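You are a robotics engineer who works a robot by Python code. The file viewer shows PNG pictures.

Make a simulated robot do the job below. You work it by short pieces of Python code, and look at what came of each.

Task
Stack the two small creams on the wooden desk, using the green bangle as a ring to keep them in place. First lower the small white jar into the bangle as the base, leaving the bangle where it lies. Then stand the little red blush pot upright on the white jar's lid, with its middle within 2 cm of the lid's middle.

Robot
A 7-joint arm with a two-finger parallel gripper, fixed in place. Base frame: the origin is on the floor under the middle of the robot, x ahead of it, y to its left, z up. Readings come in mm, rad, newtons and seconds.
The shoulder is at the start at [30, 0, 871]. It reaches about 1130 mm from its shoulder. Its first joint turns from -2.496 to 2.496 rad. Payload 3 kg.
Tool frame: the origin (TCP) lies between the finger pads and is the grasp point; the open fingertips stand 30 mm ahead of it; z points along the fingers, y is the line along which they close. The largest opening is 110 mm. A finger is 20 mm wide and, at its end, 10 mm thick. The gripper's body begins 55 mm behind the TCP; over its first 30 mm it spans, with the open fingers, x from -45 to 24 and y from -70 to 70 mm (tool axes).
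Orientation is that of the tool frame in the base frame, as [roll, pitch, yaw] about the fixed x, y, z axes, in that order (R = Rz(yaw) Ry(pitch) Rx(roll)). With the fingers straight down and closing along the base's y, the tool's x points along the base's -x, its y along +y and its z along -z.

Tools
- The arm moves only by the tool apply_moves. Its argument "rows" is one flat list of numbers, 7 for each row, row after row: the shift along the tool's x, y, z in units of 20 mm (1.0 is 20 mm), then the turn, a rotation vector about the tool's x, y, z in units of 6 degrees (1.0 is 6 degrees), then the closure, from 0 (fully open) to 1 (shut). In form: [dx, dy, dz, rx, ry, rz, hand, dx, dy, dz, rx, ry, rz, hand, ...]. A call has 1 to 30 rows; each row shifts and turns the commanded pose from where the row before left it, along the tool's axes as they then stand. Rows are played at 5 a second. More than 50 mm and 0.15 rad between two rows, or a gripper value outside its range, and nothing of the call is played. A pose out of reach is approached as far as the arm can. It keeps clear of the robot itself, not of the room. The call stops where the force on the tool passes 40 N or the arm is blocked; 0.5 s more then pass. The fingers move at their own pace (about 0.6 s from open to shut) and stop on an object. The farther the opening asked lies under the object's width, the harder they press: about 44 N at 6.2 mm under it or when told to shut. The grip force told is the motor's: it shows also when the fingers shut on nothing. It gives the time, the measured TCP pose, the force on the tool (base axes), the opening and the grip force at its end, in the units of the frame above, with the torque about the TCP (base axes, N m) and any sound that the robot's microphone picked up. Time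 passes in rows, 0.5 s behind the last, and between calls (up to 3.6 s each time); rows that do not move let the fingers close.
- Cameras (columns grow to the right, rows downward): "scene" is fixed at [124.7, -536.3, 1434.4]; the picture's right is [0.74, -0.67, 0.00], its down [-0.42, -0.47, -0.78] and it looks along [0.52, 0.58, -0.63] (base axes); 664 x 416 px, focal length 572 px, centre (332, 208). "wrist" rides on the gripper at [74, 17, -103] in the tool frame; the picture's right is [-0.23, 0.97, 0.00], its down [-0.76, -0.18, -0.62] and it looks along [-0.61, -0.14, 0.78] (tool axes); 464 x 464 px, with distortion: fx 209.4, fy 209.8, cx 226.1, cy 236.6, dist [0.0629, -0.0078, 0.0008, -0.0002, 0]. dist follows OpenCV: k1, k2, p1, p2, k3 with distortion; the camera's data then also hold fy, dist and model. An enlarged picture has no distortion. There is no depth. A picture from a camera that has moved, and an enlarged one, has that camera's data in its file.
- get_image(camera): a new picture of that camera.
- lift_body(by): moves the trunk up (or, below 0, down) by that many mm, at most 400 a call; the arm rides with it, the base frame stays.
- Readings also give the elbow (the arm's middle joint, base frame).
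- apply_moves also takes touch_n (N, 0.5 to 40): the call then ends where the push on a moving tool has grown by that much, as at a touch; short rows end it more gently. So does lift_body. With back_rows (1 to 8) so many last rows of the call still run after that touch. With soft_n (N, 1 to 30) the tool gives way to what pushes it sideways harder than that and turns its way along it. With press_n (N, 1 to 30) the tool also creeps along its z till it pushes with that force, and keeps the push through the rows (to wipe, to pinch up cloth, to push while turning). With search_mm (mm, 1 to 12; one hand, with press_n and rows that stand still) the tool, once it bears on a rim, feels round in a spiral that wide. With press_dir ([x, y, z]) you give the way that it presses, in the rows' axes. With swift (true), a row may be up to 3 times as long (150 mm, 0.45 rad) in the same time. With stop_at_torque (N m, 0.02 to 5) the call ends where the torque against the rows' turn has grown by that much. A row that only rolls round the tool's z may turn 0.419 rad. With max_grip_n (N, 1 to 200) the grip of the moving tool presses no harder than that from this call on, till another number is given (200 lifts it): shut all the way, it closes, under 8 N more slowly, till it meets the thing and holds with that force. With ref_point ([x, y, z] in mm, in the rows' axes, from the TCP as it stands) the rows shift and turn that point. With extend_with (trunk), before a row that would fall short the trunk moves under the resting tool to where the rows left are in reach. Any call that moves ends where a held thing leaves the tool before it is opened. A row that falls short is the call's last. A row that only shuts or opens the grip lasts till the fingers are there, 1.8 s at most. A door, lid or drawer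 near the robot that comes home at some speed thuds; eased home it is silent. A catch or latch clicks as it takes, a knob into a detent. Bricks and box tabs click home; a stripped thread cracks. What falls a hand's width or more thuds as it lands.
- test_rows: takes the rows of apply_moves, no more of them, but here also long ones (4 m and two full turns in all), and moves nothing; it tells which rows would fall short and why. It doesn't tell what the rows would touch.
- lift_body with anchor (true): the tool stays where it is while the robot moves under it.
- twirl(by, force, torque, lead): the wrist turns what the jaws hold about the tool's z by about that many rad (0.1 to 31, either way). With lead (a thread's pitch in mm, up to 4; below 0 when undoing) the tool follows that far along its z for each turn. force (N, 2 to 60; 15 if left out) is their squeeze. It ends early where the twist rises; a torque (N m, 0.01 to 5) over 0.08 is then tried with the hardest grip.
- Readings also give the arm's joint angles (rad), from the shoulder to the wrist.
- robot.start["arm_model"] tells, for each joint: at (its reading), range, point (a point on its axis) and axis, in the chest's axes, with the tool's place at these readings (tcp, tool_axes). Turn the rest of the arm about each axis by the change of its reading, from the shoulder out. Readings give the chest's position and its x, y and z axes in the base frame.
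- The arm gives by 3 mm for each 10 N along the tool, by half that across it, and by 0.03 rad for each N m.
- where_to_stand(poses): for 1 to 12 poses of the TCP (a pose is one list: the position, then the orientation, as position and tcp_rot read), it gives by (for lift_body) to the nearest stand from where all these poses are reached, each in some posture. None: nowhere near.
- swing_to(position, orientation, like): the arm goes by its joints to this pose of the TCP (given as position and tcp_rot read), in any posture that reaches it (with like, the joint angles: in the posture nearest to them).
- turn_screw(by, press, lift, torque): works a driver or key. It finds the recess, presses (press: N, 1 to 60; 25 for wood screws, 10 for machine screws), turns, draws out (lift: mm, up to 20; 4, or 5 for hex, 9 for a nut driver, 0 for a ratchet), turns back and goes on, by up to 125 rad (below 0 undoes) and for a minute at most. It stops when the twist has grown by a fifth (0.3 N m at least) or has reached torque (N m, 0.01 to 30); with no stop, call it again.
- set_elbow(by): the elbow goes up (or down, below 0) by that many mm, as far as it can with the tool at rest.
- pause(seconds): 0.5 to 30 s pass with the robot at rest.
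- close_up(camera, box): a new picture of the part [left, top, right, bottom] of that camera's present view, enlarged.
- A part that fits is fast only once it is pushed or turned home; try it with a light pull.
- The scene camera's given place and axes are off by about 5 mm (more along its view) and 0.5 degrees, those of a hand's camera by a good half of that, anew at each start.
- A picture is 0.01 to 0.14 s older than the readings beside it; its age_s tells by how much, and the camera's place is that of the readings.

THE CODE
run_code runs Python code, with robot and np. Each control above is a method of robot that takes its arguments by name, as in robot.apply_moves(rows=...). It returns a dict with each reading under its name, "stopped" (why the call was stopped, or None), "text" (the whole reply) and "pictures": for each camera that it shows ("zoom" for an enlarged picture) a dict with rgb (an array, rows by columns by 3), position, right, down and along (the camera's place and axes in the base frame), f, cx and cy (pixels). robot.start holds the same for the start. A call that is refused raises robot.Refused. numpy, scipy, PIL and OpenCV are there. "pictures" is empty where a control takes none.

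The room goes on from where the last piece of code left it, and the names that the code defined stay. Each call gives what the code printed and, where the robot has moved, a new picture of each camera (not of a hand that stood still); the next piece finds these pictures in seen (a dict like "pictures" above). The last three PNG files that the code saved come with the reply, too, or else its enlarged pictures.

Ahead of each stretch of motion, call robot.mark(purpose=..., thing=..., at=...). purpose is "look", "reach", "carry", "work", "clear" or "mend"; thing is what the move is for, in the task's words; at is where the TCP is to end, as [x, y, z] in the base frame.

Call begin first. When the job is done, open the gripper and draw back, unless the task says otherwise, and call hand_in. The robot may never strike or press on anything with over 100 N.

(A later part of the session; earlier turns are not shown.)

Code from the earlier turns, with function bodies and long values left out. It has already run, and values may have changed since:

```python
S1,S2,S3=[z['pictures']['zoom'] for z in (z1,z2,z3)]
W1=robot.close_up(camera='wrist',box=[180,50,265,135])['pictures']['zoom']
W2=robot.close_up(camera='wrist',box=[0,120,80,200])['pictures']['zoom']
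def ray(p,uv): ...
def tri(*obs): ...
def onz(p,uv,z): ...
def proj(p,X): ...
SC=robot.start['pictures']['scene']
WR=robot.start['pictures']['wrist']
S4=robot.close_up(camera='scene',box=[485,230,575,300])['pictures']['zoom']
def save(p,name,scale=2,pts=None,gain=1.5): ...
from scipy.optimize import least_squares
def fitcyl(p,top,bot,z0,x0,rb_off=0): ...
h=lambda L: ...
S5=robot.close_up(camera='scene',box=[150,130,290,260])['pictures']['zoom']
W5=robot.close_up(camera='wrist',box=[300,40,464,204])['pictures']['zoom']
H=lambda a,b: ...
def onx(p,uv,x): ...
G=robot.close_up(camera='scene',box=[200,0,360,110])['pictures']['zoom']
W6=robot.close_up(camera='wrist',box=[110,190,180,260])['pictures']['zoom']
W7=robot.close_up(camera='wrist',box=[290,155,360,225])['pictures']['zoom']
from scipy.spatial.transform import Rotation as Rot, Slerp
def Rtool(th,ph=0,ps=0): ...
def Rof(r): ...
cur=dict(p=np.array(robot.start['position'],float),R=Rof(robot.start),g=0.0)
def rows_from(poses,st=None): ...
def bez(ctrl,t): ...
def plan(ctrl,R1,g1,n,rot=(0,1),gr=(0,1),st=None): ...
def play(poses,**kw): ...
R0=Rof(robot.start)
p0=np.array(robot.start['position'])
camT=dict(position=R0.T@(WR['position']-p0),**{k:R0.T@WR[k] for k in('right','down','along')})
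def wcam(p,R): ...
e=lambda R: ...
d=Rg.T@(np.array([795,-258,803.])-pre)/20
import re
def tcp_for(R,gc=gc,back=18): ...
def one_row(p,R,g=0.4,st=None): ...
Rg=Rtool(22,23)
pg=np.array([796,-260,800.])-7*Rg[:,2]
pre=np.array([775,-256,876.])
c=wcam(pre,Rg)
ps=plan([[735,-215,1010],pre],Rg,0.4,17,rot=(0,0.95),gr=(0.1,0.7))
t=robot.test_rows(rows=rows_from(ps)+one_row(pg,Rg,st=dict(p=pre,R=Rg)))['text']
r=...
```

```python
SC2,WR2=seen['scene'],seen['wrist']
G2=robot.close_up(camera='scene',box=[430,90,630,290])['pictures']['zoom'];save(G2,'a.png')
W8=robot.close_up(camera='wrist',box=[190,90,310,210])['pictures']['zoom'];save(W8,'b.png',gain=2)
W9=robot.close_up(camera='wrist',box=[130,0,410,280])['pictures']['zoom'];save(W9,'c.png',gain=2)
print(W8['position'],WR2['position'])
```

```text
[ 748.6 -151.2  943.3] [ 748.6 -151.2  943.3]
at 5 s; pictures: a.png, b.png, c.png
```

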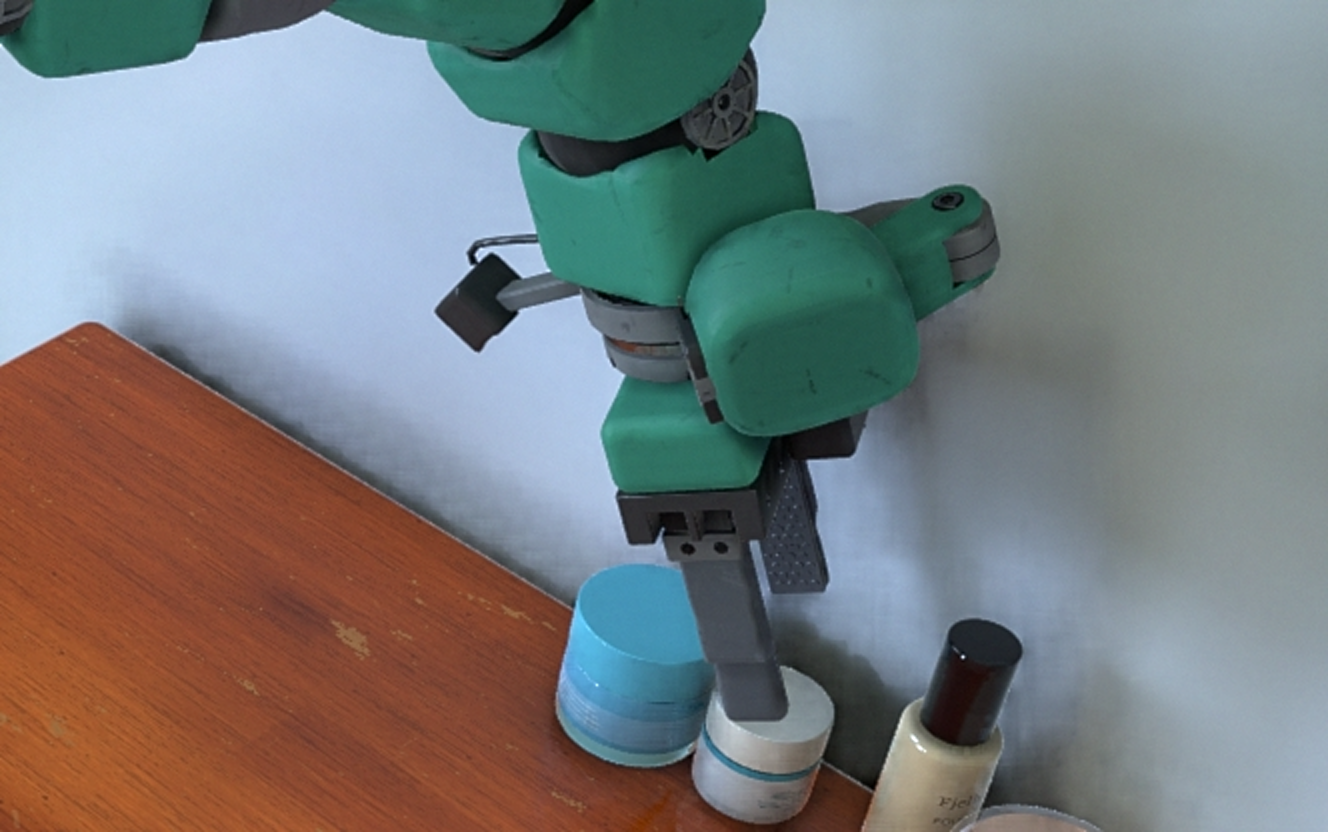

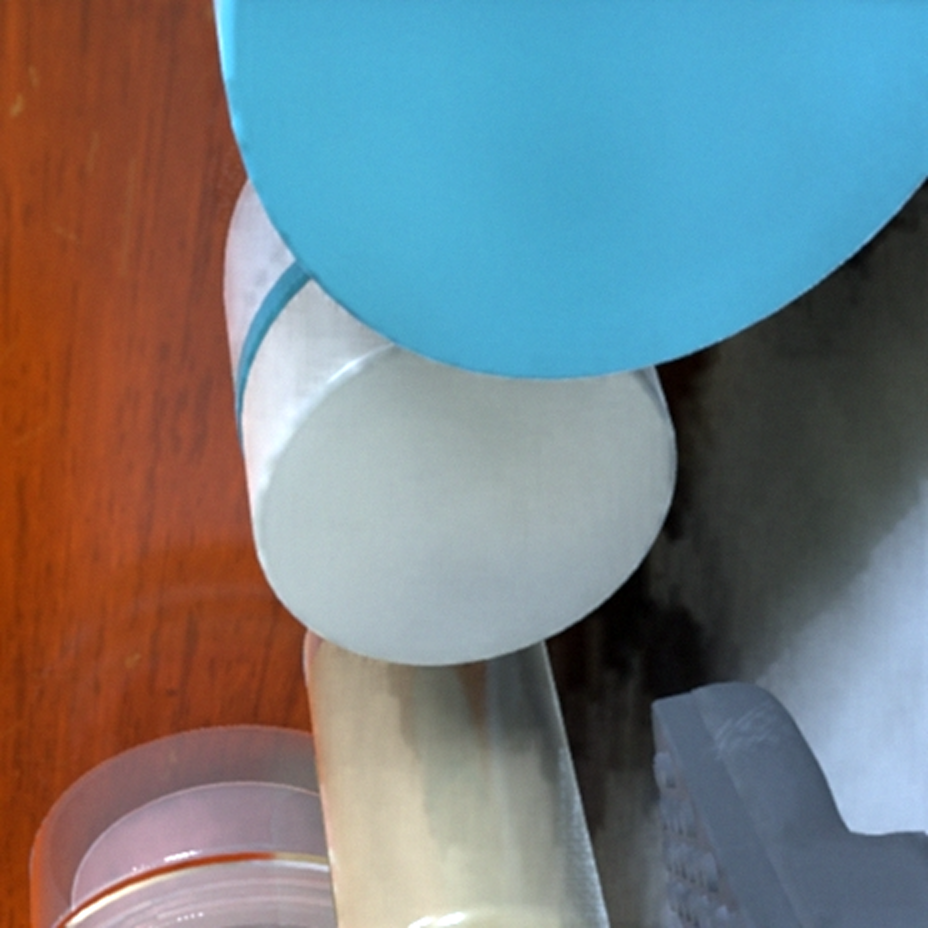

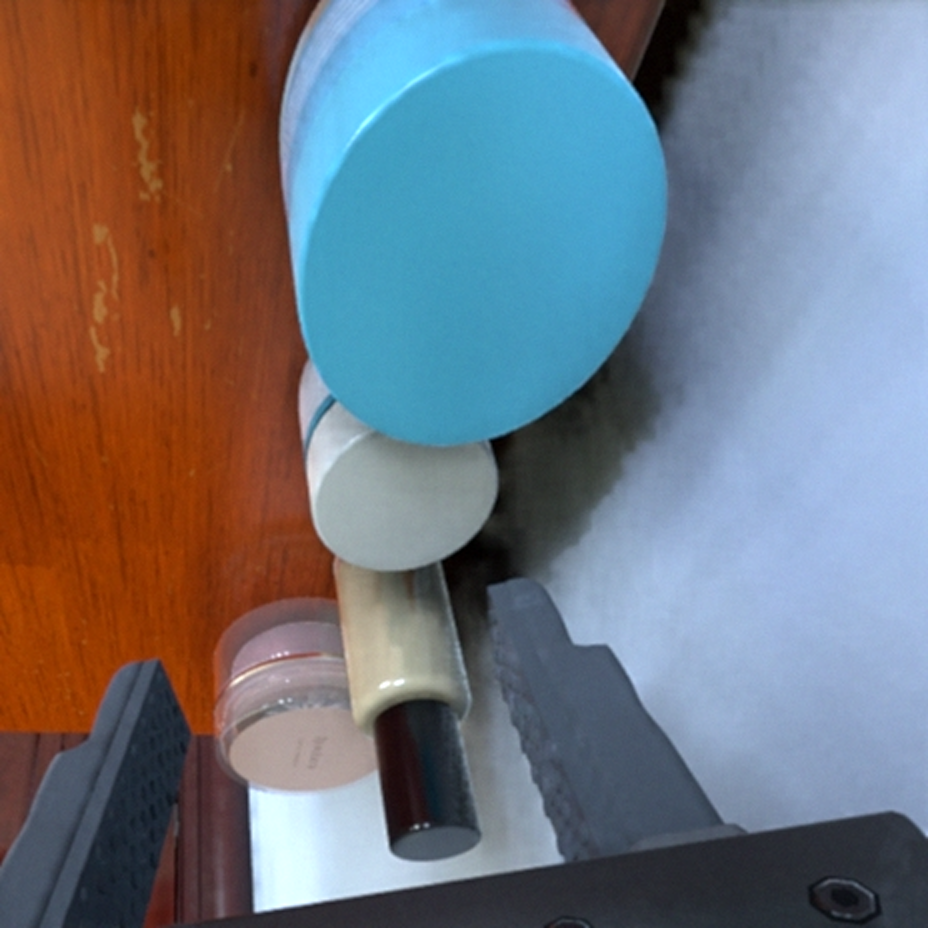

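```python
p1=np.array(r['position']);R1=Rof(r)
def toolray(p,uv,P,R):
    o,d=ray(p,uv);return R.T@(o-P),R.T@d
# picture offset from known points
K=np.array([[10,-43,30],[-10,-43,30],[10,33,30],[-10,33,30],[24,-55,-55],[-24,-55,-55],[24,-55,-74.5],[-24,-55,-74.5],[-24,55,-55],[74,17,-103]])
print(((proj(G2,p1+K@R1.T)+.5)*2-.5).round())
off=np.array([7,-7])
for n,q in dict(lugtip=(1000,250),pivot=(947,200),lugbot=(975,290),hBL=(745,433),hBR=(905,390),hR=(920,350),htop=(800,210),hL=(686,300),blk=(852,455),blk2=(785,458)).items():
    o,d=toolray(G2,H(*(np.array(q)+off)),p1,R1)
    print(n)
    for y in(-75,-50,-25,0,25,50,75):
        X=o+d*(y-o[1])/d[1];print('   ',X.round(),(p1+R1@X).round())
G3=robot.close_up(camera='scene',box=[490,120,600,215])['pictures']['zoom'];save(G3,'a.png',gain=2)
o,d=toolray(G,H(975+15,24-12),p0,R0)
for y in(-75,-50,-25,0,25):print((o+d*(y-o[1])/d[1]).round())
```

```text
[[741. 717.]
 [799. 717.]
 [783. 590.]
 [838. 588.]
 [639. 542.]
 [785. 536.]
 [625. 494.]
 [773. 486.]
 [845. 358.]
 [519. 324.]]
lugtip
    [-110.  -75. -164.] [ 716. -318. 1071.]
    [-105.  -50. -151.] [ 740. -309. 1057.]
    [-100.  -25. -138.] [ 763. -300. 1042.]
    [ -95.    0. -124.] [ 787. -292. 1028.]
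    [ -90.   25. -111.] [ 810. -283. 1013.]
    [-85.  50. -97.] [ 834. -275.  999.]
    [-80.  75. -84.] [ 857. -266.  985.]
pivot
    [ -98.  -75. -182.] [ 710. -302. 1083.]
    [ -93.  -50. -169.] [ 733. -293. 1069.]
    [ -88.  -25. -156.] [ 756. -283. 1055.]
    [ -82.    0. -144.] [ 780. -274. 1041.]
    [ -77.   25. -131.] [ 803. -265. 1027.]
    [ -71.   50. -118.] [ 826. -255. 1013.]
    [ -66.   75. -105.] [ 849. -246.  999.]
lugbot
    [-101.  -75. -152.] [ 715. -315. 1057.]
    [ -96.  -50. -139.] [ 739. -306. 1042.]
    [ -91.  -25. -125.] [ 762. -298. 1027.]
    [ -85.    0. -111.] [ 785. -289. 1012.]
    [-80.  25. -97.] [ 809. -280.  997.]
    [-75.  50. -83.] [ 832. -271.  982.]
    [-69.  75. -69.] [ 856. -263.  967.]
hBL
    [ -29.  -75. -110.] [ 696. -269.  989.]
    [-20. -50. -95.] [ 719. -258.  972.]
    [-12. -25. -79.] [ 742. -248.  954.]
    [ -4.   0. -63.] [ 764. -237.  936.]
    [  4.  25. -48.] [ 787. -227.  919.]
    [ 12.  50. -32.] [ 810. -216.  901.]
    [ 20.  75. -17.] [ 832. -205.  883.]
hBR
    [ -77.  -75. -121.] [ 712. -306. 1019.]
    [ -71.  -50. -106.] [ 735. -297. 1002.]
    [-65. -25. -91.] [ 758. -288.  986.]
    [-58.   0. -76.] [ 781. -279.  969.]
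    [-52.  25. -61.] [ 805. -270.  953.]
    [-46.  50. -46.] [ 828. -261.  936.]
    [-40.  75. -30.] [ 851. -252.  920.]
hR
    [ -84.  -75. -134.] [ 712. -307. 1033.]
    [ -78.  -50. -120.] [ 735. -298. 1017.]
    [ -72.  -25. -105.] [ 758. -289. 1001.]
    [-66.   0. -91.] [ 782. -279.  986.]
    [-60.  25. -76.] [ 805. -270.  970.]
    [-54.  50. -61.] [ 828. -261.  954.]
    [-48.  75. -47.] [ 851. -252.  938.]
htop
    [ -59.  -75. -184.] [ 696. -268. 1069.]
    [ -52.  -50. -171.] [ 719. -257. 1055.]
    [ -45.  -25. -159.] [ 741. -246. 1040.]
    [ -38.    0. -146.] [ 764. -236. 1026.]
    [ -31.   25. -133.] [ 787. -225. 1011.]
    [ -24.   50. -121.] [ 809. -214.  997.]
    [ -17.   75. -108.] [ 832. -204.  982.]
hL
    [ -21.  -75. -159.] [ 687. -245. 1031.]
    [ -13.  -50. -145.] [ 709. -233. 1015.]
    [  -4.  -25. -131.] [ 731. -221.  999.]
    [   4.    0. -118.] [ 754. -210.  983.]
    [  13.   25. -104.] [ 776. -198.  967.]
    [ 21.  50. -90.] [ 798. -187.  951.]
    [ 30.  75. -77.] [ 820. -175.  935.]
blk
    [ -58.  -75. -100.] [ 708. -298.  991.]
    [-51. -50. -84.] [ 731. -289.  974.]
    [-44. -25. -68.] [ 754. -279.  956.]
    [-37.   0. -52.] [ 778. -270.  939.]
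    [-30.  25. -36.] [ 801. -260.  921.]
    [-23.  50. -20.] [ 824. -251.  904.]
    [-16.  75.  -4.] [ 847. -242.  886.]
blk2
    [ -39.  -75. -100.] [ 701. -281.  984.]
    [-31. -50. -84.] [ 724. -271.  966.]
    [-23. -25. -68.] [ 747. -261.  948.]
    [-15.   0. -52.] [ 770. -251.  930.]
    [ -8.  25. -36.] [ 793. -241.  913.]
    [  0.  50. -20.] [ 816. -231.  895.]
    [ 8. 75. -4.] [ 838. -221.  877.]
[ -12.  -75. -103.]
[-34. -50. -91.]
[-56. -25. -80.]
[-77.   0. -68.]
[-99.  25. -57.]
at 5 s; pictures: a.png
```

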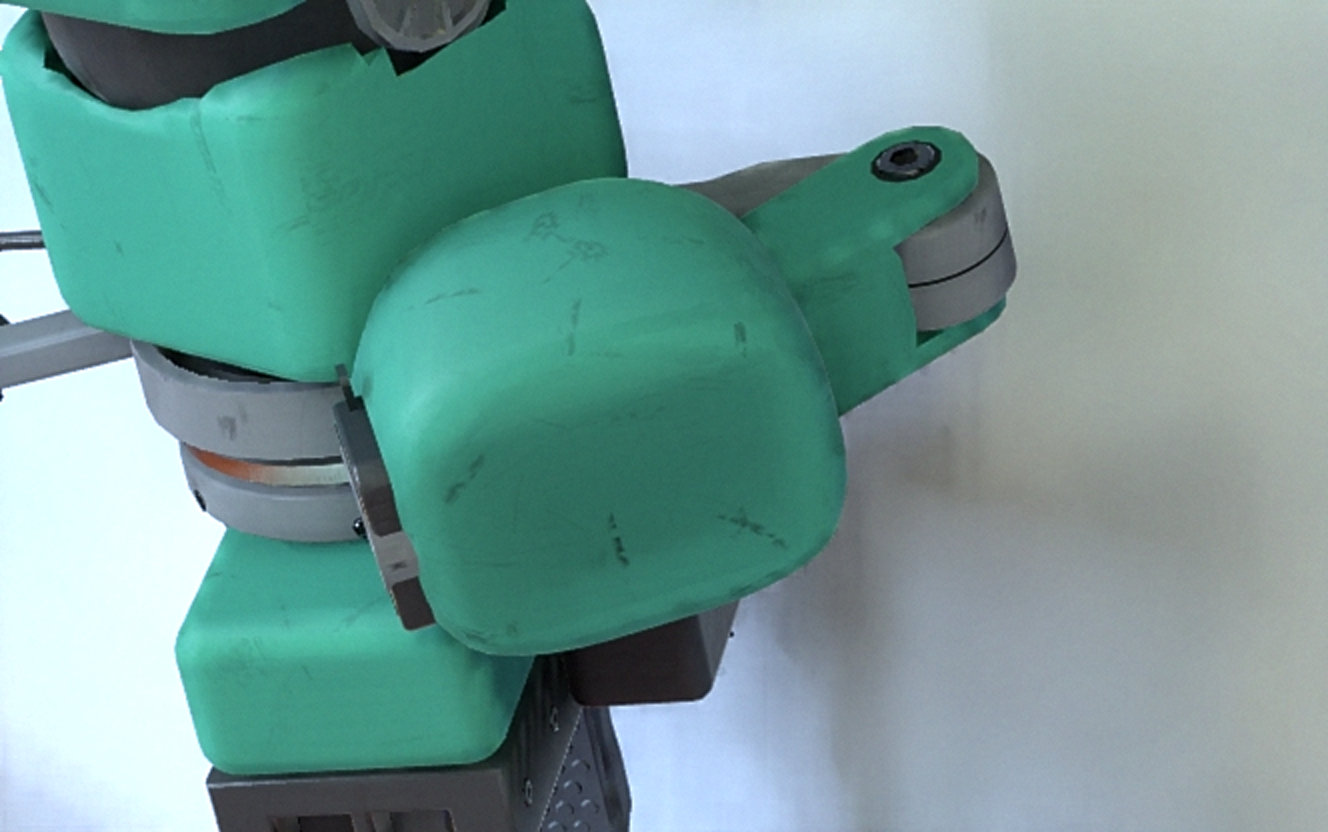

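```python
def corr(p,v,Rt=None):
    q={k:x for k,x in p.items()}
    if Rt is None: dR=Rot.from_rotvec(v[3:]).as_matrix();dp=v[:3]
    else: dR=Rot.from_rotvec(Rt@v[3:]).as_matrix();dp=Rt@v[:3]
    q['position']=p['position']+dp
    for k in('right','down','along'):q[k]=dR@p[k]
    return q
Mc=np.c_[camT['right'],camT['down'],camT['along']]
def C(p,v):
    if np.linalg.norm(p['position']-SC['position'])<1: return corr(p,v[:6])
    Rt=np.c_[p['right'],p['down'],p['along']]@np.linalg.inv(Mc)
    return corr(p,v[6:12],Rt)
deskpts=[[(S2,(540,301)),(W1,(20,387))],[(S3,(415,83)),(W2,(365,343))],[(S3,(600,311)),(W2,(180,336))],
 [(S4,H(300,730)),(W9,H(175,320))],[(S4,H(125,718)),(W9,H(100,234))],[(S4,H(45,603)),(W9,H(139,121))]]
freepts=[[(S2,(307,198)),(W1,(226,224))],[(S2,(415,213)),(W1,(148,324))],[(S5,H(881,402)),(W5,H(572,577))],[(S5,H(722,279)),(W5,H(817,521))],[(S5,H(826,428)),(W5,H(583,521))],
 [(S1,(426,103)),(W9,H(435,843))],[(S1,(472,266)),(W9,H(314,760))]]
circ=[[(S4,h([(505,305),(540,255),(630,230),(730,250),(810,305),(845,375),(815,435),(720,460),(620,436),(545,386)])),(W8,h([(385,347),(320,392),(268,470),(257,540),(290,612),(360,655),(440,665),(540,642),(620,588),(668,510),(675,440),(650,378)]))],
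 [(S1,[(134,70),(150,51),(178,46),(215,55),(240,75),(246,92),(235,111),(203,118),(165,108),(142,91)]),(W9,h([(520,44),(420,75),(350,145),(303,260),(310,355),(360,420),(440,446),(540,415),(620,340),(665,220),(655,130),(600,60)]))],
 [(S3,[(213,175),(235,130),(295,108),(360,122),(400,160),(413,205),(390,250),(325,268),(260,250),(225,215)]),(W2,[(127,197),(135,176),(160,167),(205,180),(245,209),(268,250),(260,283),(228,292),(180,275),(143,240)])]]
toolpts=[((25,45,-64),[(G,H(405,112),p0,R0),(WR,(383,275),p0,R0)]),((25,25,-64),[(G,H(470,143),p0,R0),(WR,(299,286),p0,R0)]),((25,-25,-64),[(G,H(637,221),p0,R0),(WR,(132,311),p0,R0)]),((25,-45,-64),[(G,H(710,256),p0,R0),(WR,(71,321),p0,R0)])]
tips=[((10,55,30),[(G,H(473,543),p0,R0),(W7,H(259,255),p0,R0)]),((-10,55,30),[(G,H(551,517),p0,R0),(W7,H(256,600),p0,R0)]),((10,-55,30),[(G,H(823,741),p0,R0),(W6,H(512,259),p0,R0)]),((-10,-55,30),[(W6,H(660,535),p0,R0)]),
 ((10,33.05,30),[(G2,H(771,593),p1,R1),(W8,H(652,701),p1,R1)]),((-10,33.05,30),[(G2,H(826,592),p1,R1)]),((10,-33.05,30),[(W9,H(159,659),p1,R1)]),((-10,-33.05,30),[(W9,H(191,735),p1,R1)])]
def ang(p,X,uv): return (proj(p,X)[0]-uv)/p['f']
def resid(x):
    v=x[:12];zd=x[12];pad=x[13];k=14
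    out=list(v[:3]/4)+list(v[3:6]/0.007)+list(v[6:9]/2.5)+list(v[9:12]/0.004)+[pad/1.5]
    for ob in deskpts:
        X=np.r_[x[k:k+2],zd];k+=2
        for p,uv in ob: out+=list(ang(C(p,v),X,uv)/0.002)
    for ob in freepts:
        X=x[k:k+3];k+=3
        for p,uv in ob: out+=list(ang(C(p,v),X,uv)/0.0025)
    for ob in circ:
        cx,cy,cz,rr=x[k:k+4];k+=4
        for p,L in ob:
            q=C(p,v);out+=[(np.hypot(*(onz(q,uv,cz)[:2]-[cx,cy]))-rr)/1.0 for uv in L]
    for X,ob in tips:
        X=np.array(X,float);X[1]+=np.sign(X[1])*pad
        for p,uv,P_,R_ in ob: out+=list(ang(C(p,v),P_+R_@X,uv)/(0.0012 if p is G or p is G2 else 0.003))
    return np.array(out)
def solve():
    x0=np.r_[np.zeros(12),757,0,np.concatenate([tri(*o)[0][:2] for o in deskpts]),np.concatenate([tri(*o)[0] for o in freepts]),796,-260,803,22,793,-205,814,29,565,-267,777,20]
    s=least_squares(resid,x0,x_scale='jac');x=s.x
    np.set_printoptions(suppress=True,linewidth=150)
    print('cam',x[:12].round(4),'desk',x[12].round(1),'pad',x[13].round(2),'rms',np.sqrt(np.mean(s.fun**2)).round(2),np.abs(s.fun).max().round(2))
    k=14+2*len(deskpts);print(x[k:k+3*len(freepts)].reshape(-1,3).round(1));print(x[-12:].reshape(-1,4).round(1))
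    return x
X=solve();V=X[:12]
print('white',fitcyl(C(S4,V),circ[0][0][1],h([(443,560),(480,630),(560,675),(640,689),(720,672),(765,635)]),X[12],[800,-230,22,40],1))
```

```text
cam [ 0.4642 -4.733   2.1154 -0.0005 -0.0051  0.0025  2.079  -0.0968  0.2426 -0.0025 -0.0014  0.0048] desk 758.9 pad 1.38 rms 0.94 3.58
[[ 543.8   89.2  762.9]
 [ 563.    59.4  766.1]
 [ 862.4  636.   390.1]
 [ 861.8  769.5  390.2]
 [ 827.5  630.8  395.5]
 [ 815.9 -323.2  867.7]
 [ 795.7 -377.8  809.6]]
[[ 800.2 -263.1  804.8   22.1]
 [ 796.1 -208.6  816.4   29.7]
 [ 568.2 -269.9  776.8   19.9]]
white (array([ 799.6, -263.1,   22. ,   46.2]), np.float64(1.15))
at 5 s; pictures: none, as the robot has not moved
```

```python
def sync(r): cur.update(p=np.array(r['position'],float),R=Rof(r))
sync(r)
J=np.array([800.0,-263.2,802.5]);pg=J-7*Rg[:,2]
ps=plan([[pg[0],pg[1]-1,868],[pg[0],pg[1]-1,860],pg],Rg,0.4,10)
fp=np.array([[x,s*(33+t),z] for x in np.linspace(-10,10,5) for s in(-1,1) for z in np.linspace(-55,30,30) for t in (0,5,10 if z>8 else 15)])
def clear(P,c,rr,top):
    d=np.hypot(P[:,0]-c[0],P[:,1]-c[1])-rr;dz=P[:,2]-top
    return np.where((d>0)&(dz>0),np.hypot(d,dz),np.maximum(d,dz)).min().round(1)
ok=True
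for q,Q,g in ps:
    P=q+fp@Q.T;cl=(clear(P,J,22,805),clear(P,(796.1,-208.6),29.7,816.5),clear(P,(816,-323),18,868));print(q.round(1),cl);ok&=min(cl)>5
t=robot.test_rows(rows=rows_from(ps))['text'];print(t)
if ok and t.startswith('every'):
    robot.mark(purpose='reach',thing='small white jar',at=[float(x) for x in pg])
    r=play(ps,touch_n=6)
    W10=robot.close_up(camera='wrist',box=[130,120,330,320])['pictures']['zoom']
    G4=robot.close_up(camera='scene',box=[470,190,610,300])['pictures']['zoom']
    a=np.linspace(0,2*np.pi,60);ring=lambda c,rr,z:np.c_[c[0]+rr*np.cos(a),c[1]+rr*np.sin(a),z+0*a]
    save(W10,'a.png',pts=proj(C(W10,V),ring(J,22,805)),gain=2);save(G4,'b.png')
```

```text
[ 774.3 -257.5  875.7] (np.float64(39.1), np.float64(29.4), np.float64(40.4))
[ 780.  -258.4  873.6] (np.float64(37.0), np.float64(28.7), np.float64(39.4))
[ 787.9 -259.8  869.3] (np.float64(32.8), np.float64(27.7), np.float64(39.0))
[ 794.7 -260.8  860.9] (np.float64(25.3), np.float64(25.7), np.float64(35.5))
[ 797.7 -261.2  849.4] (np.float64(16.0), np.float64(23.0), np.float64(32.8))
[ 798.7 -261.1  837.4] (np.float64(10.5), np.float64(19.1), np.float64(32.1))
[ 798.9 -261.   826.4] (np.float64(10.8), np.float64(15.0), np.float64(32.0))
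[ 799.  -260.8  817.4] (np.float64(10.9), np.float64(11.6), np.float64(32.1))
[ 799.  -260.7  811.2] (np.float64(11.0), np.float64(9.3), np.float64(32.1))
[ 799.  -260.7  808.9] (np.float64(11.0), np.float64(8.6), np.float64(32.2))
every row is in reach
clock: 6.9
position: [797.9, -260.6, 857.6]
tcp_rot: [3.14, 0.401, 1.954]
contact_force: [-2.0, 0.9, 0.7]
torque: [-0.04, -0.17, 0.1]
finger_gap: 66.1
finger_force: 0.0
joint angles: [0.084, 0.469, 0.089, 0.033, -0.351, 0.452, 0.958]
elbow: [536.2, -96.8, 1116.0]
joints allow a turn about the tool's z of: [2.094, -4.014]
trunk travel left (down, up): [-249.0, 241.0]
chest position: [0.3, -0.5, 955.0]
chest axes: [[1.0, -0.0001, -0.0006], [0.0001, 1.0, 0.0], [0.0006, 0.0, 1.0]]
stopped in row 6: the force on the tool changed by as much as was asked; the commanded pose now lies on the row's line, as far along as the tool got
at 7 s; pictures: scene, wrist, a.png, b.png
```

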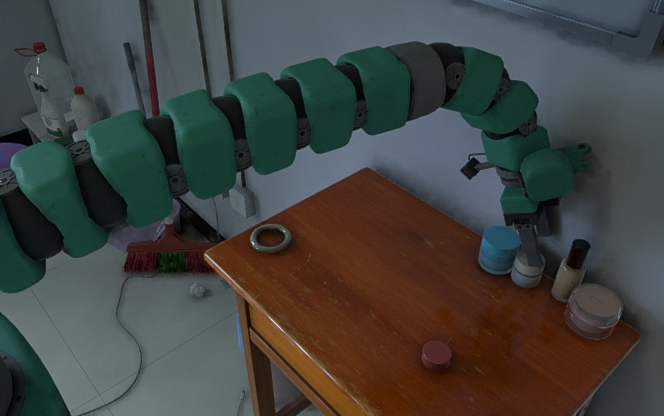

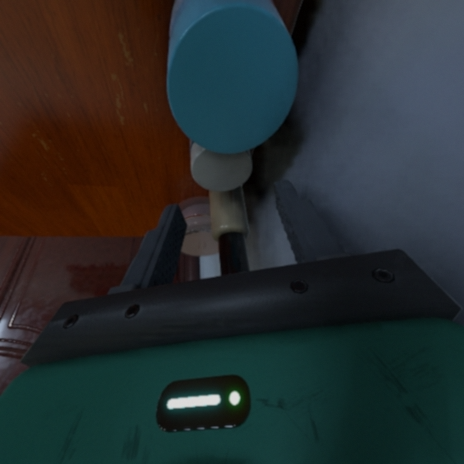

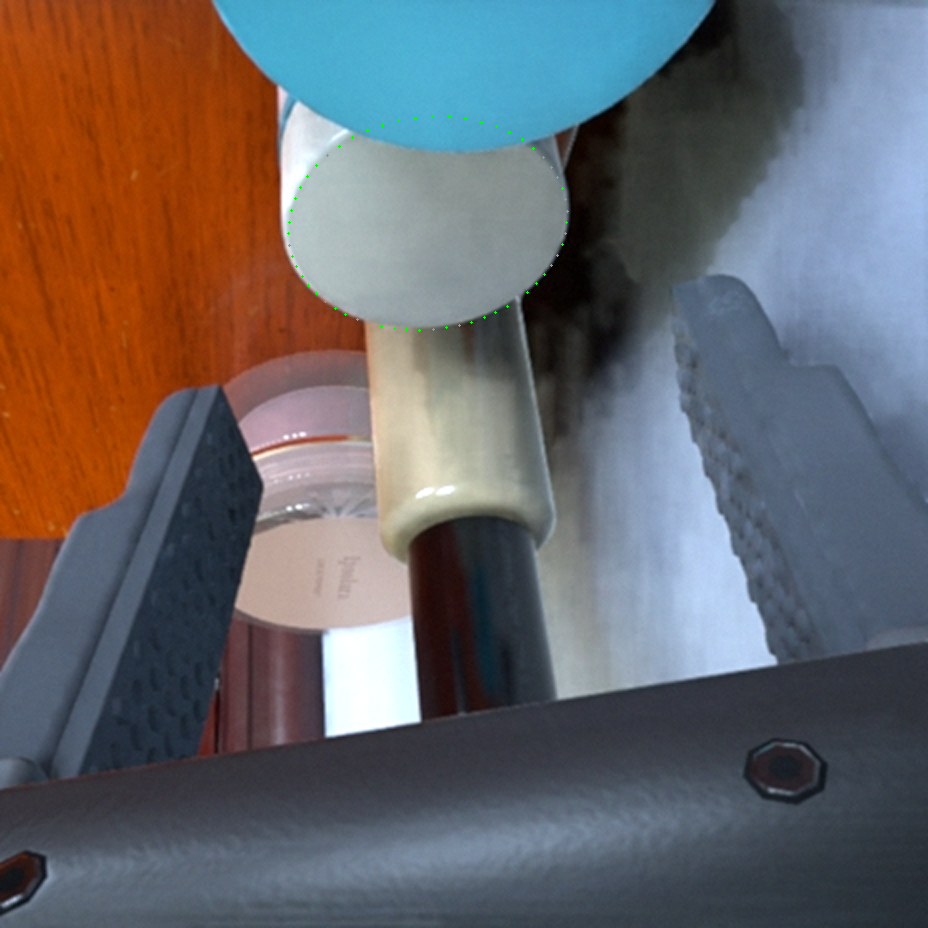

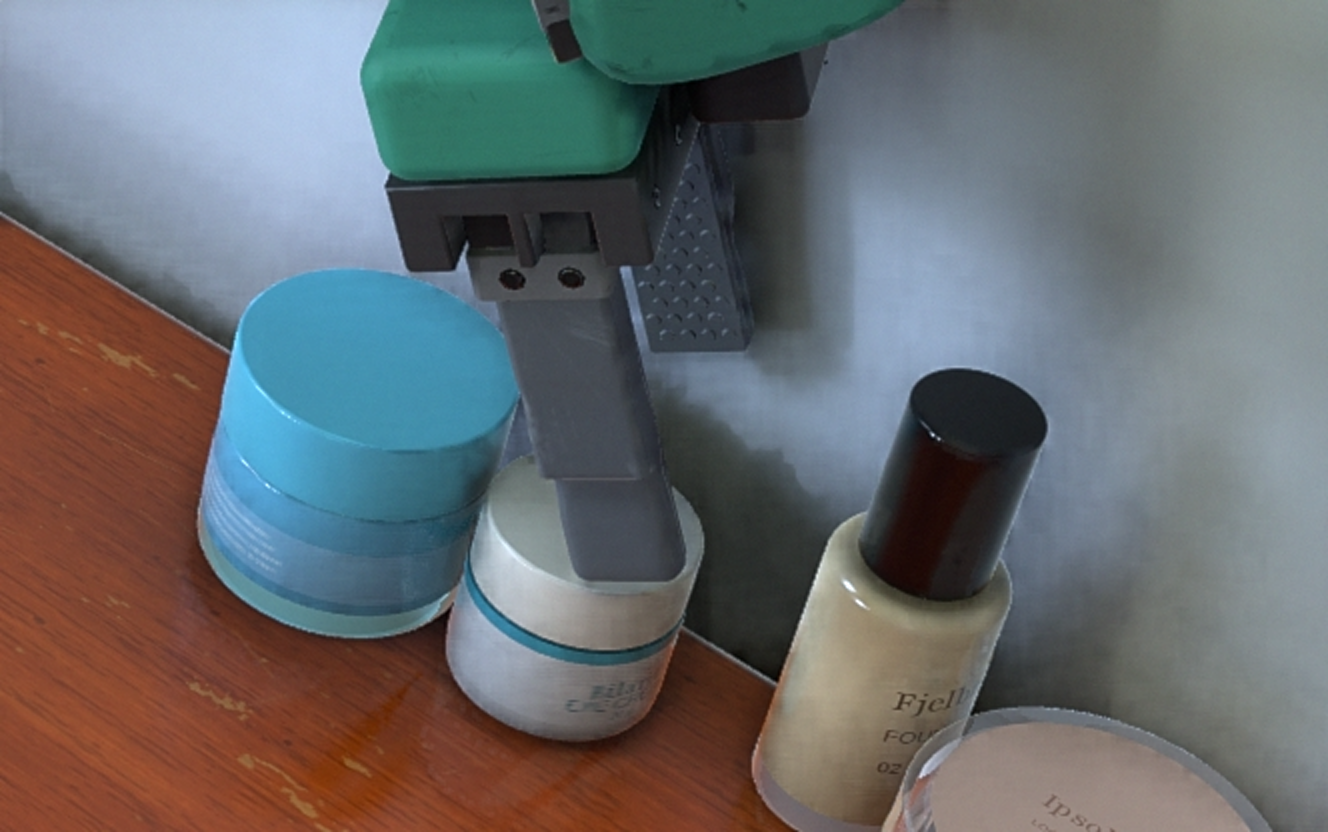

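```python
r2=robot.pause(seconds=1.0);print(r2['text'])
G5=robot.close_up(camera='scene',box=[440,40,640,240])['pictures']['zoom'];save(G5,'a.png',gain=1.7)
W11=robot.close_up(camera='wrist',box=[300,220,464,400])['pictures']['zoom'];save(W11,'b.png',gain=2.5)
```

```text
clock: 7.9
position: [798.0, -260.6, 857.6]
tcp_rot: [3.14, 0.401, 1.954]
contact_force: [-2.3, 0.4, -0.1]
mean force: [-2.23, 0.13, 0.52]
torque: [-0.01, -0.17, 0.06]
finger_gap: 66.1
finger_force: 0.0
joint angles: [0.084, 0.469, 0.089, 0.033, -0.353, 0.45, 0.958]
elbow: [536.2, -96.8, 1116.0]
trunk travel left (down, up): [-249.0, 241.0]
chest position: [0.3, -0.5, 954.9]
chest axes: [[1.0, 0.0, -0.0007], [0.0, 1.0, 0.0], [0.0007, 0.0, 1.0]]
at 8 s; pictures: scene, wrist, a.png, b.png
```

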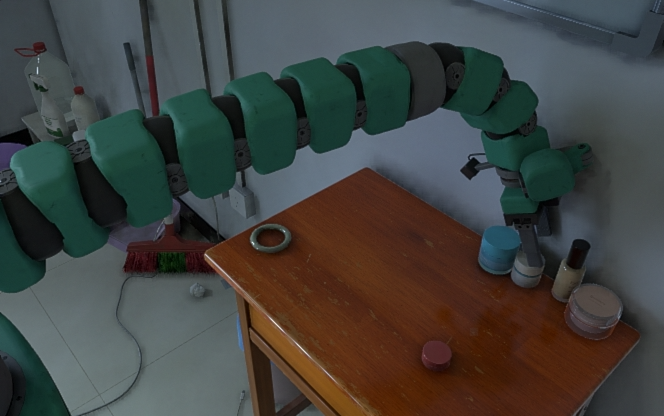

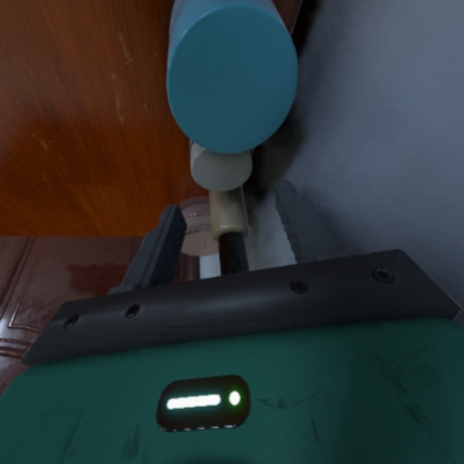

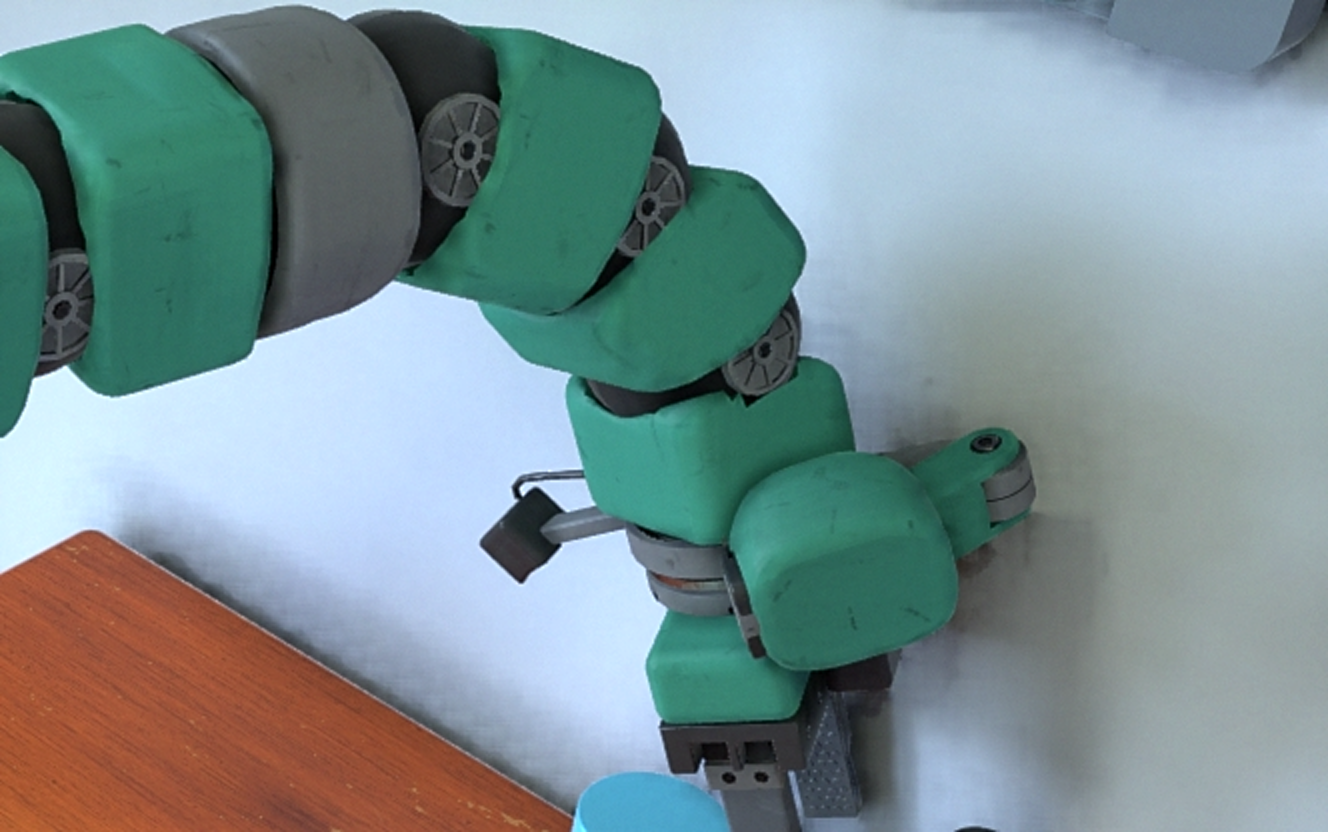

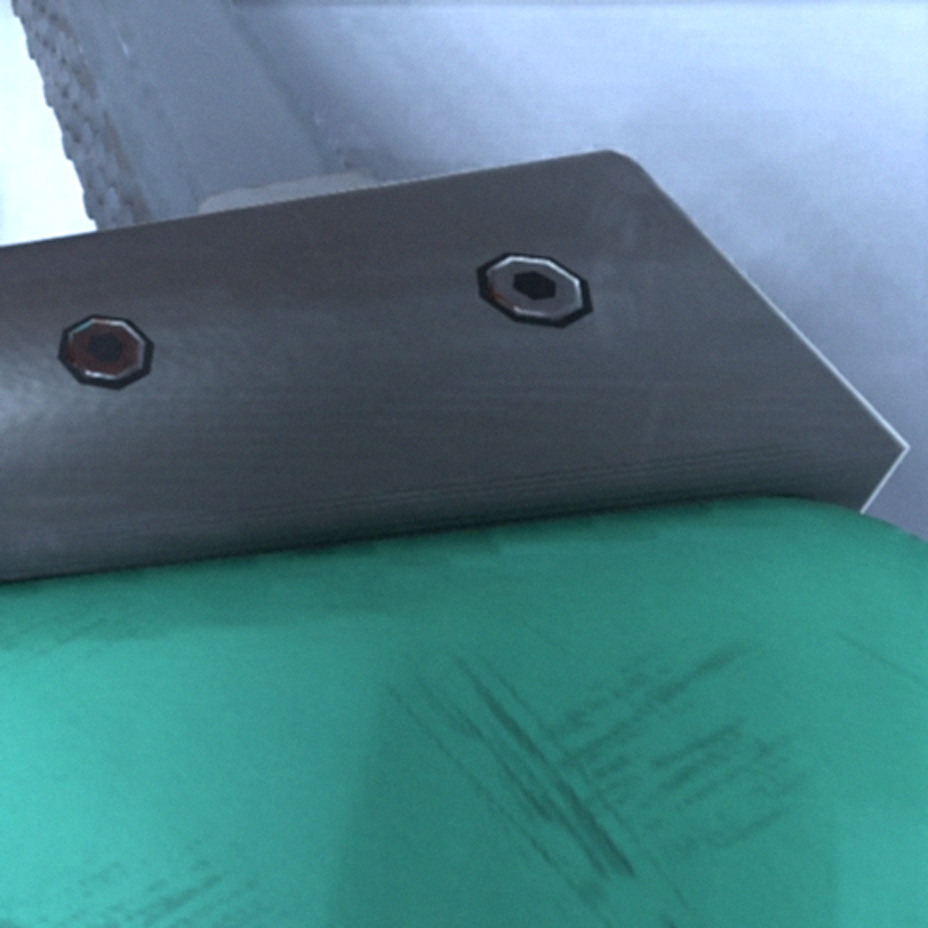

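```python
sync(r2)
corner=np.array([-24,55,-55.]);print('wall',cur['p']+cur['R']@corner)
Rg=Rtool(26,26);u=Rg[:,1];vv=np.array([-u[1],u[0],0])
pg=J-7*Rg[:,2]-4*u-0.5*vv
ps=plan([[pg[0]-1,pg[1]-1,852],[pg[0],pg[1]-1,840],pg],Rg,0.4,9,rot=(0,0.35))
ok=True
for q,Q,g in ps:
    P=q+fp@Q.T;cl=(clear(P,J,22,805),clear(P,(796.1,-208.6),29.7,816.5),clear(P,(816,-323),18,868));print(q.round(1),cl,(q+Q@corner)[0].round(1));ok&=min(cl)>4
t=robot.test_rows(rows=rows_from(ps))['text'];print(t)
if ok and t.startswith('every'):
    robot.mark(purpose='reach',thing='small white jar',at=[float(x) for x in pg])
    r=play(ps,touch_n=6)
    W10=robot.close_up(camera='wrist',box=[130,120,330,320])['pictures']['zoom']
    G4=robot.close_up(camera='scene',box=[470,190,610,300])['pictures']['zoom']
    save(W10,'a.png',pts=proj(C(W10,V),ring(J,22,805)),gain=2);save(G4,'b.png')
```

```text
wall [ 849.15145428 -240.61887955  917.68563514]
[ 797.2 -261.2  856.2] (np.float64(21.8), np.float64(25.3), np.float64(32.8)) 848.1
[ 796.  -262.3  852. ] (np.float64(17.4), np.float64(23.6), np.float64(32.2)) 846.2
[ 795.3 -263.   845.5] (np.float64(11.4), np.float64(20.7), np.float64(31.0)) 844.4
[ 795.2 -263.2  837.7] (np.float64(6.8), np.float64(17.1), np.float64(30.1)) 843.5
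[ 795.2 -263.2  829.4] (np.float64(6.7), np.float64(13.5), np.float64(30.1)) 843.5
[ 795.2 -263.   821.6] (np.float64(6.8), np.float64(10.1), np.float64(30.1)) 843.6
[ 795.3 -262.8  815. ] (np.float64(6.9), np.float64(7.2), np.float64(30.2)) 843.6
[ 795.3 -262.7  810.5] (np.float64(7.0), np.float64(5.0), np.float64(30.2)) 843.6
[ 795.3 -262.6  808.8] (np.float64(7.0), np.float64(4.5), np.float64(30.3)) 843.6
every row is in reach
clock: 10.7
position: [796.1, -263.4, 809.0]
tcp_rot: [-3.14, 0.451, 2.025]
contact_force: [-0.5, 0.0, 0.3]
torque: [0.0, -0.03, 0.04]
finger_gap: 66.1
finger_force: 0.2
joint angles: [0.07, 0.461, 0.101, 0.096, -0.417, 0.365, 0.983]
elbow: [534.5, -98.1, 1101.6]
joints allow a turn about the tool's z of: [2.269, -4.014]
trunk travel left (down, up): [-249.0, 241.0]
chest position: [0.5, -0.6, 955.0]
chest axes: [[1.0, 0.0, -0.0008], [0.0, 1.0, 0.0001], [0.0008, -0.0001, 1.0]]
at 11 s; pictures: scene, wrist, a.png, b.png
```

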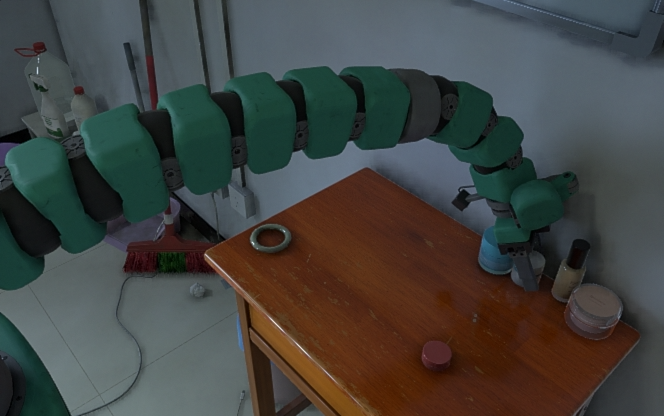

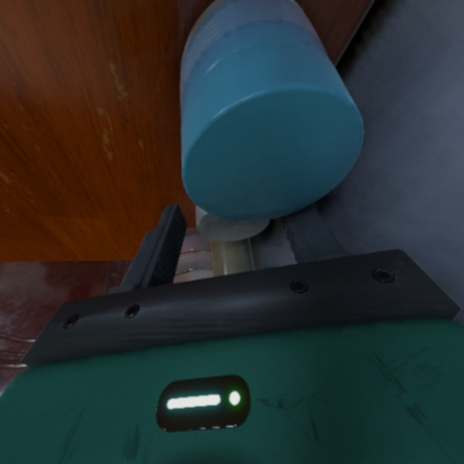

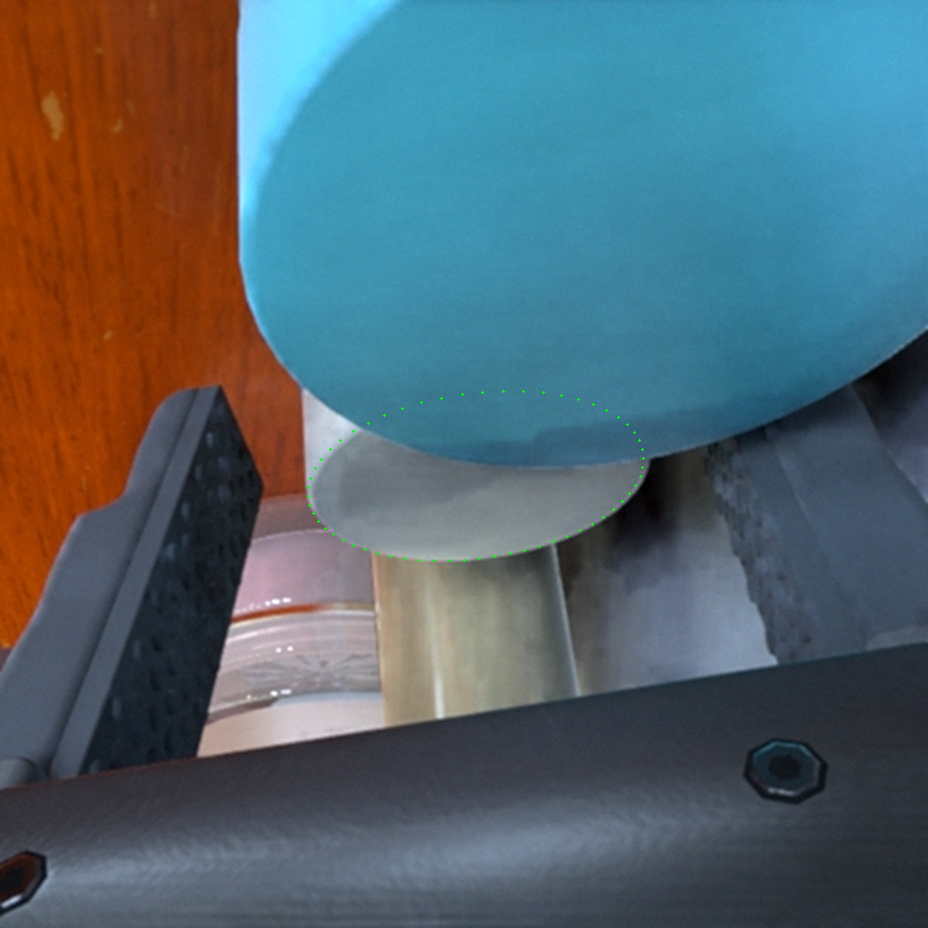

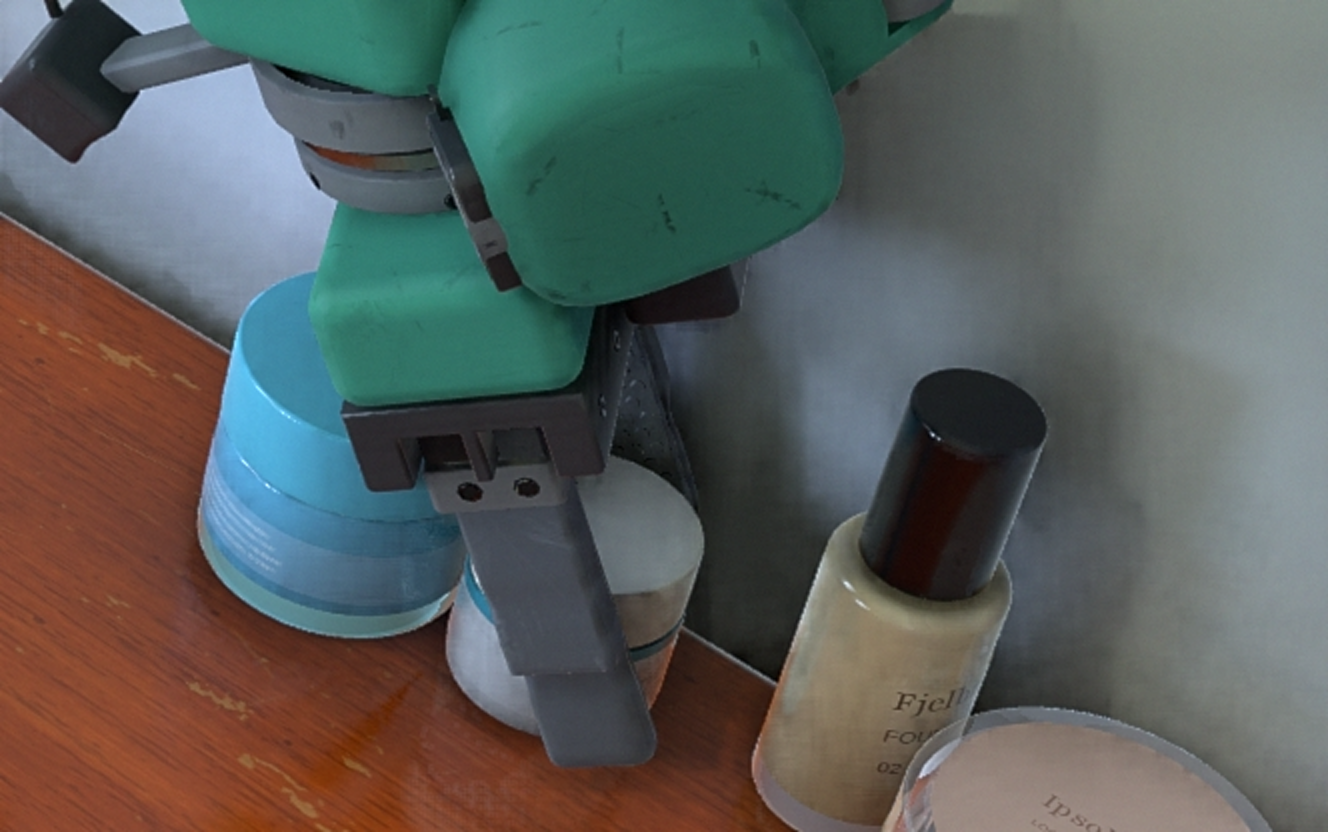

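```python
sync(r)
robot.mark(purpose='reach',thing='small white jar',at=[float(x) for x in cur['p']])
r=play([(cur['p'],cur['R'],1.0)],max_grip_n=20)
W10=robot.close_up(camera='wrist',box=[130,120,330,320])['pictures']['zoom']
G4=robot.close_up(camera='scene',box=[470,190,610,300])['pictures']['zoom']
save(W10,'a.png',pts=proj(C(W10,V),ring(J,22,805)),gain=2);save(G4,'b.png')
zb=763.5
for p,o_,i_ in [(S2,[(186,205),(200,247),(250,279),(310,286),(380,264),(420,226),(428,190),(405,146),(355,118),(300,113),(245,128),(200,163)],[(220,203),(245,240),(300,251),(360,237),(395,195),(372,160),(315,146),(255,160)]),
 (W1,[(107,210),(120,290),(165,345),(240,366),(305,333),(342,260),(338,168),(287,99),(207,80),(137,123)],[(140,212),(152,275),(185,319),(238,329),(285,303),(311,243),(305,185),(268,137),(212,124),(163,156)])]:
    for L in(o_,i_):
        Pq=np.array([onz(C(p,V),q,zb)[:2] for q in L]);s=least_squares(lambda v:np.hypot(*(Pq-v[:2]).T)-v[2],[544,89,30]);print(s.x.round(1))
```

```text
clock: 12.4
position: [795.8, -263.5, 809.0]
tcp_rot: [-3.137, 0.449, 2.028]
contact_force: [1.3, 0.2, 0.7]
mean force: [-0.07, 0.06, -0.04]
torque: [0.02, 0.04, -0.03]
finger_gap: 43.8
finger_force: 17.3
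joint angles: [0.07, 0.461, 0.101, 0.094, -0.417, 0.368, 0.979]
elbow: [534.7, -98.5, 1101.9]
joints allow a turn about the tool's z of: [2.269, -4.014]
trunk travel left (down, up): [-249.0, 241.0]
chest position: [0.5, -0.5, 954.9]
chest axes: [[1.0, 0.0, -0.0009], [0.0, 1.0, 0.0], [0.0009, 0.0, 1.0]]
[545.4  88.4  37.1]
[545.3  88.   24.5]
[545.5  89.   36.1]
[545.5  88.9  25.9]
at 12 s; pictures: scene, wrist, a.png, b.png
```

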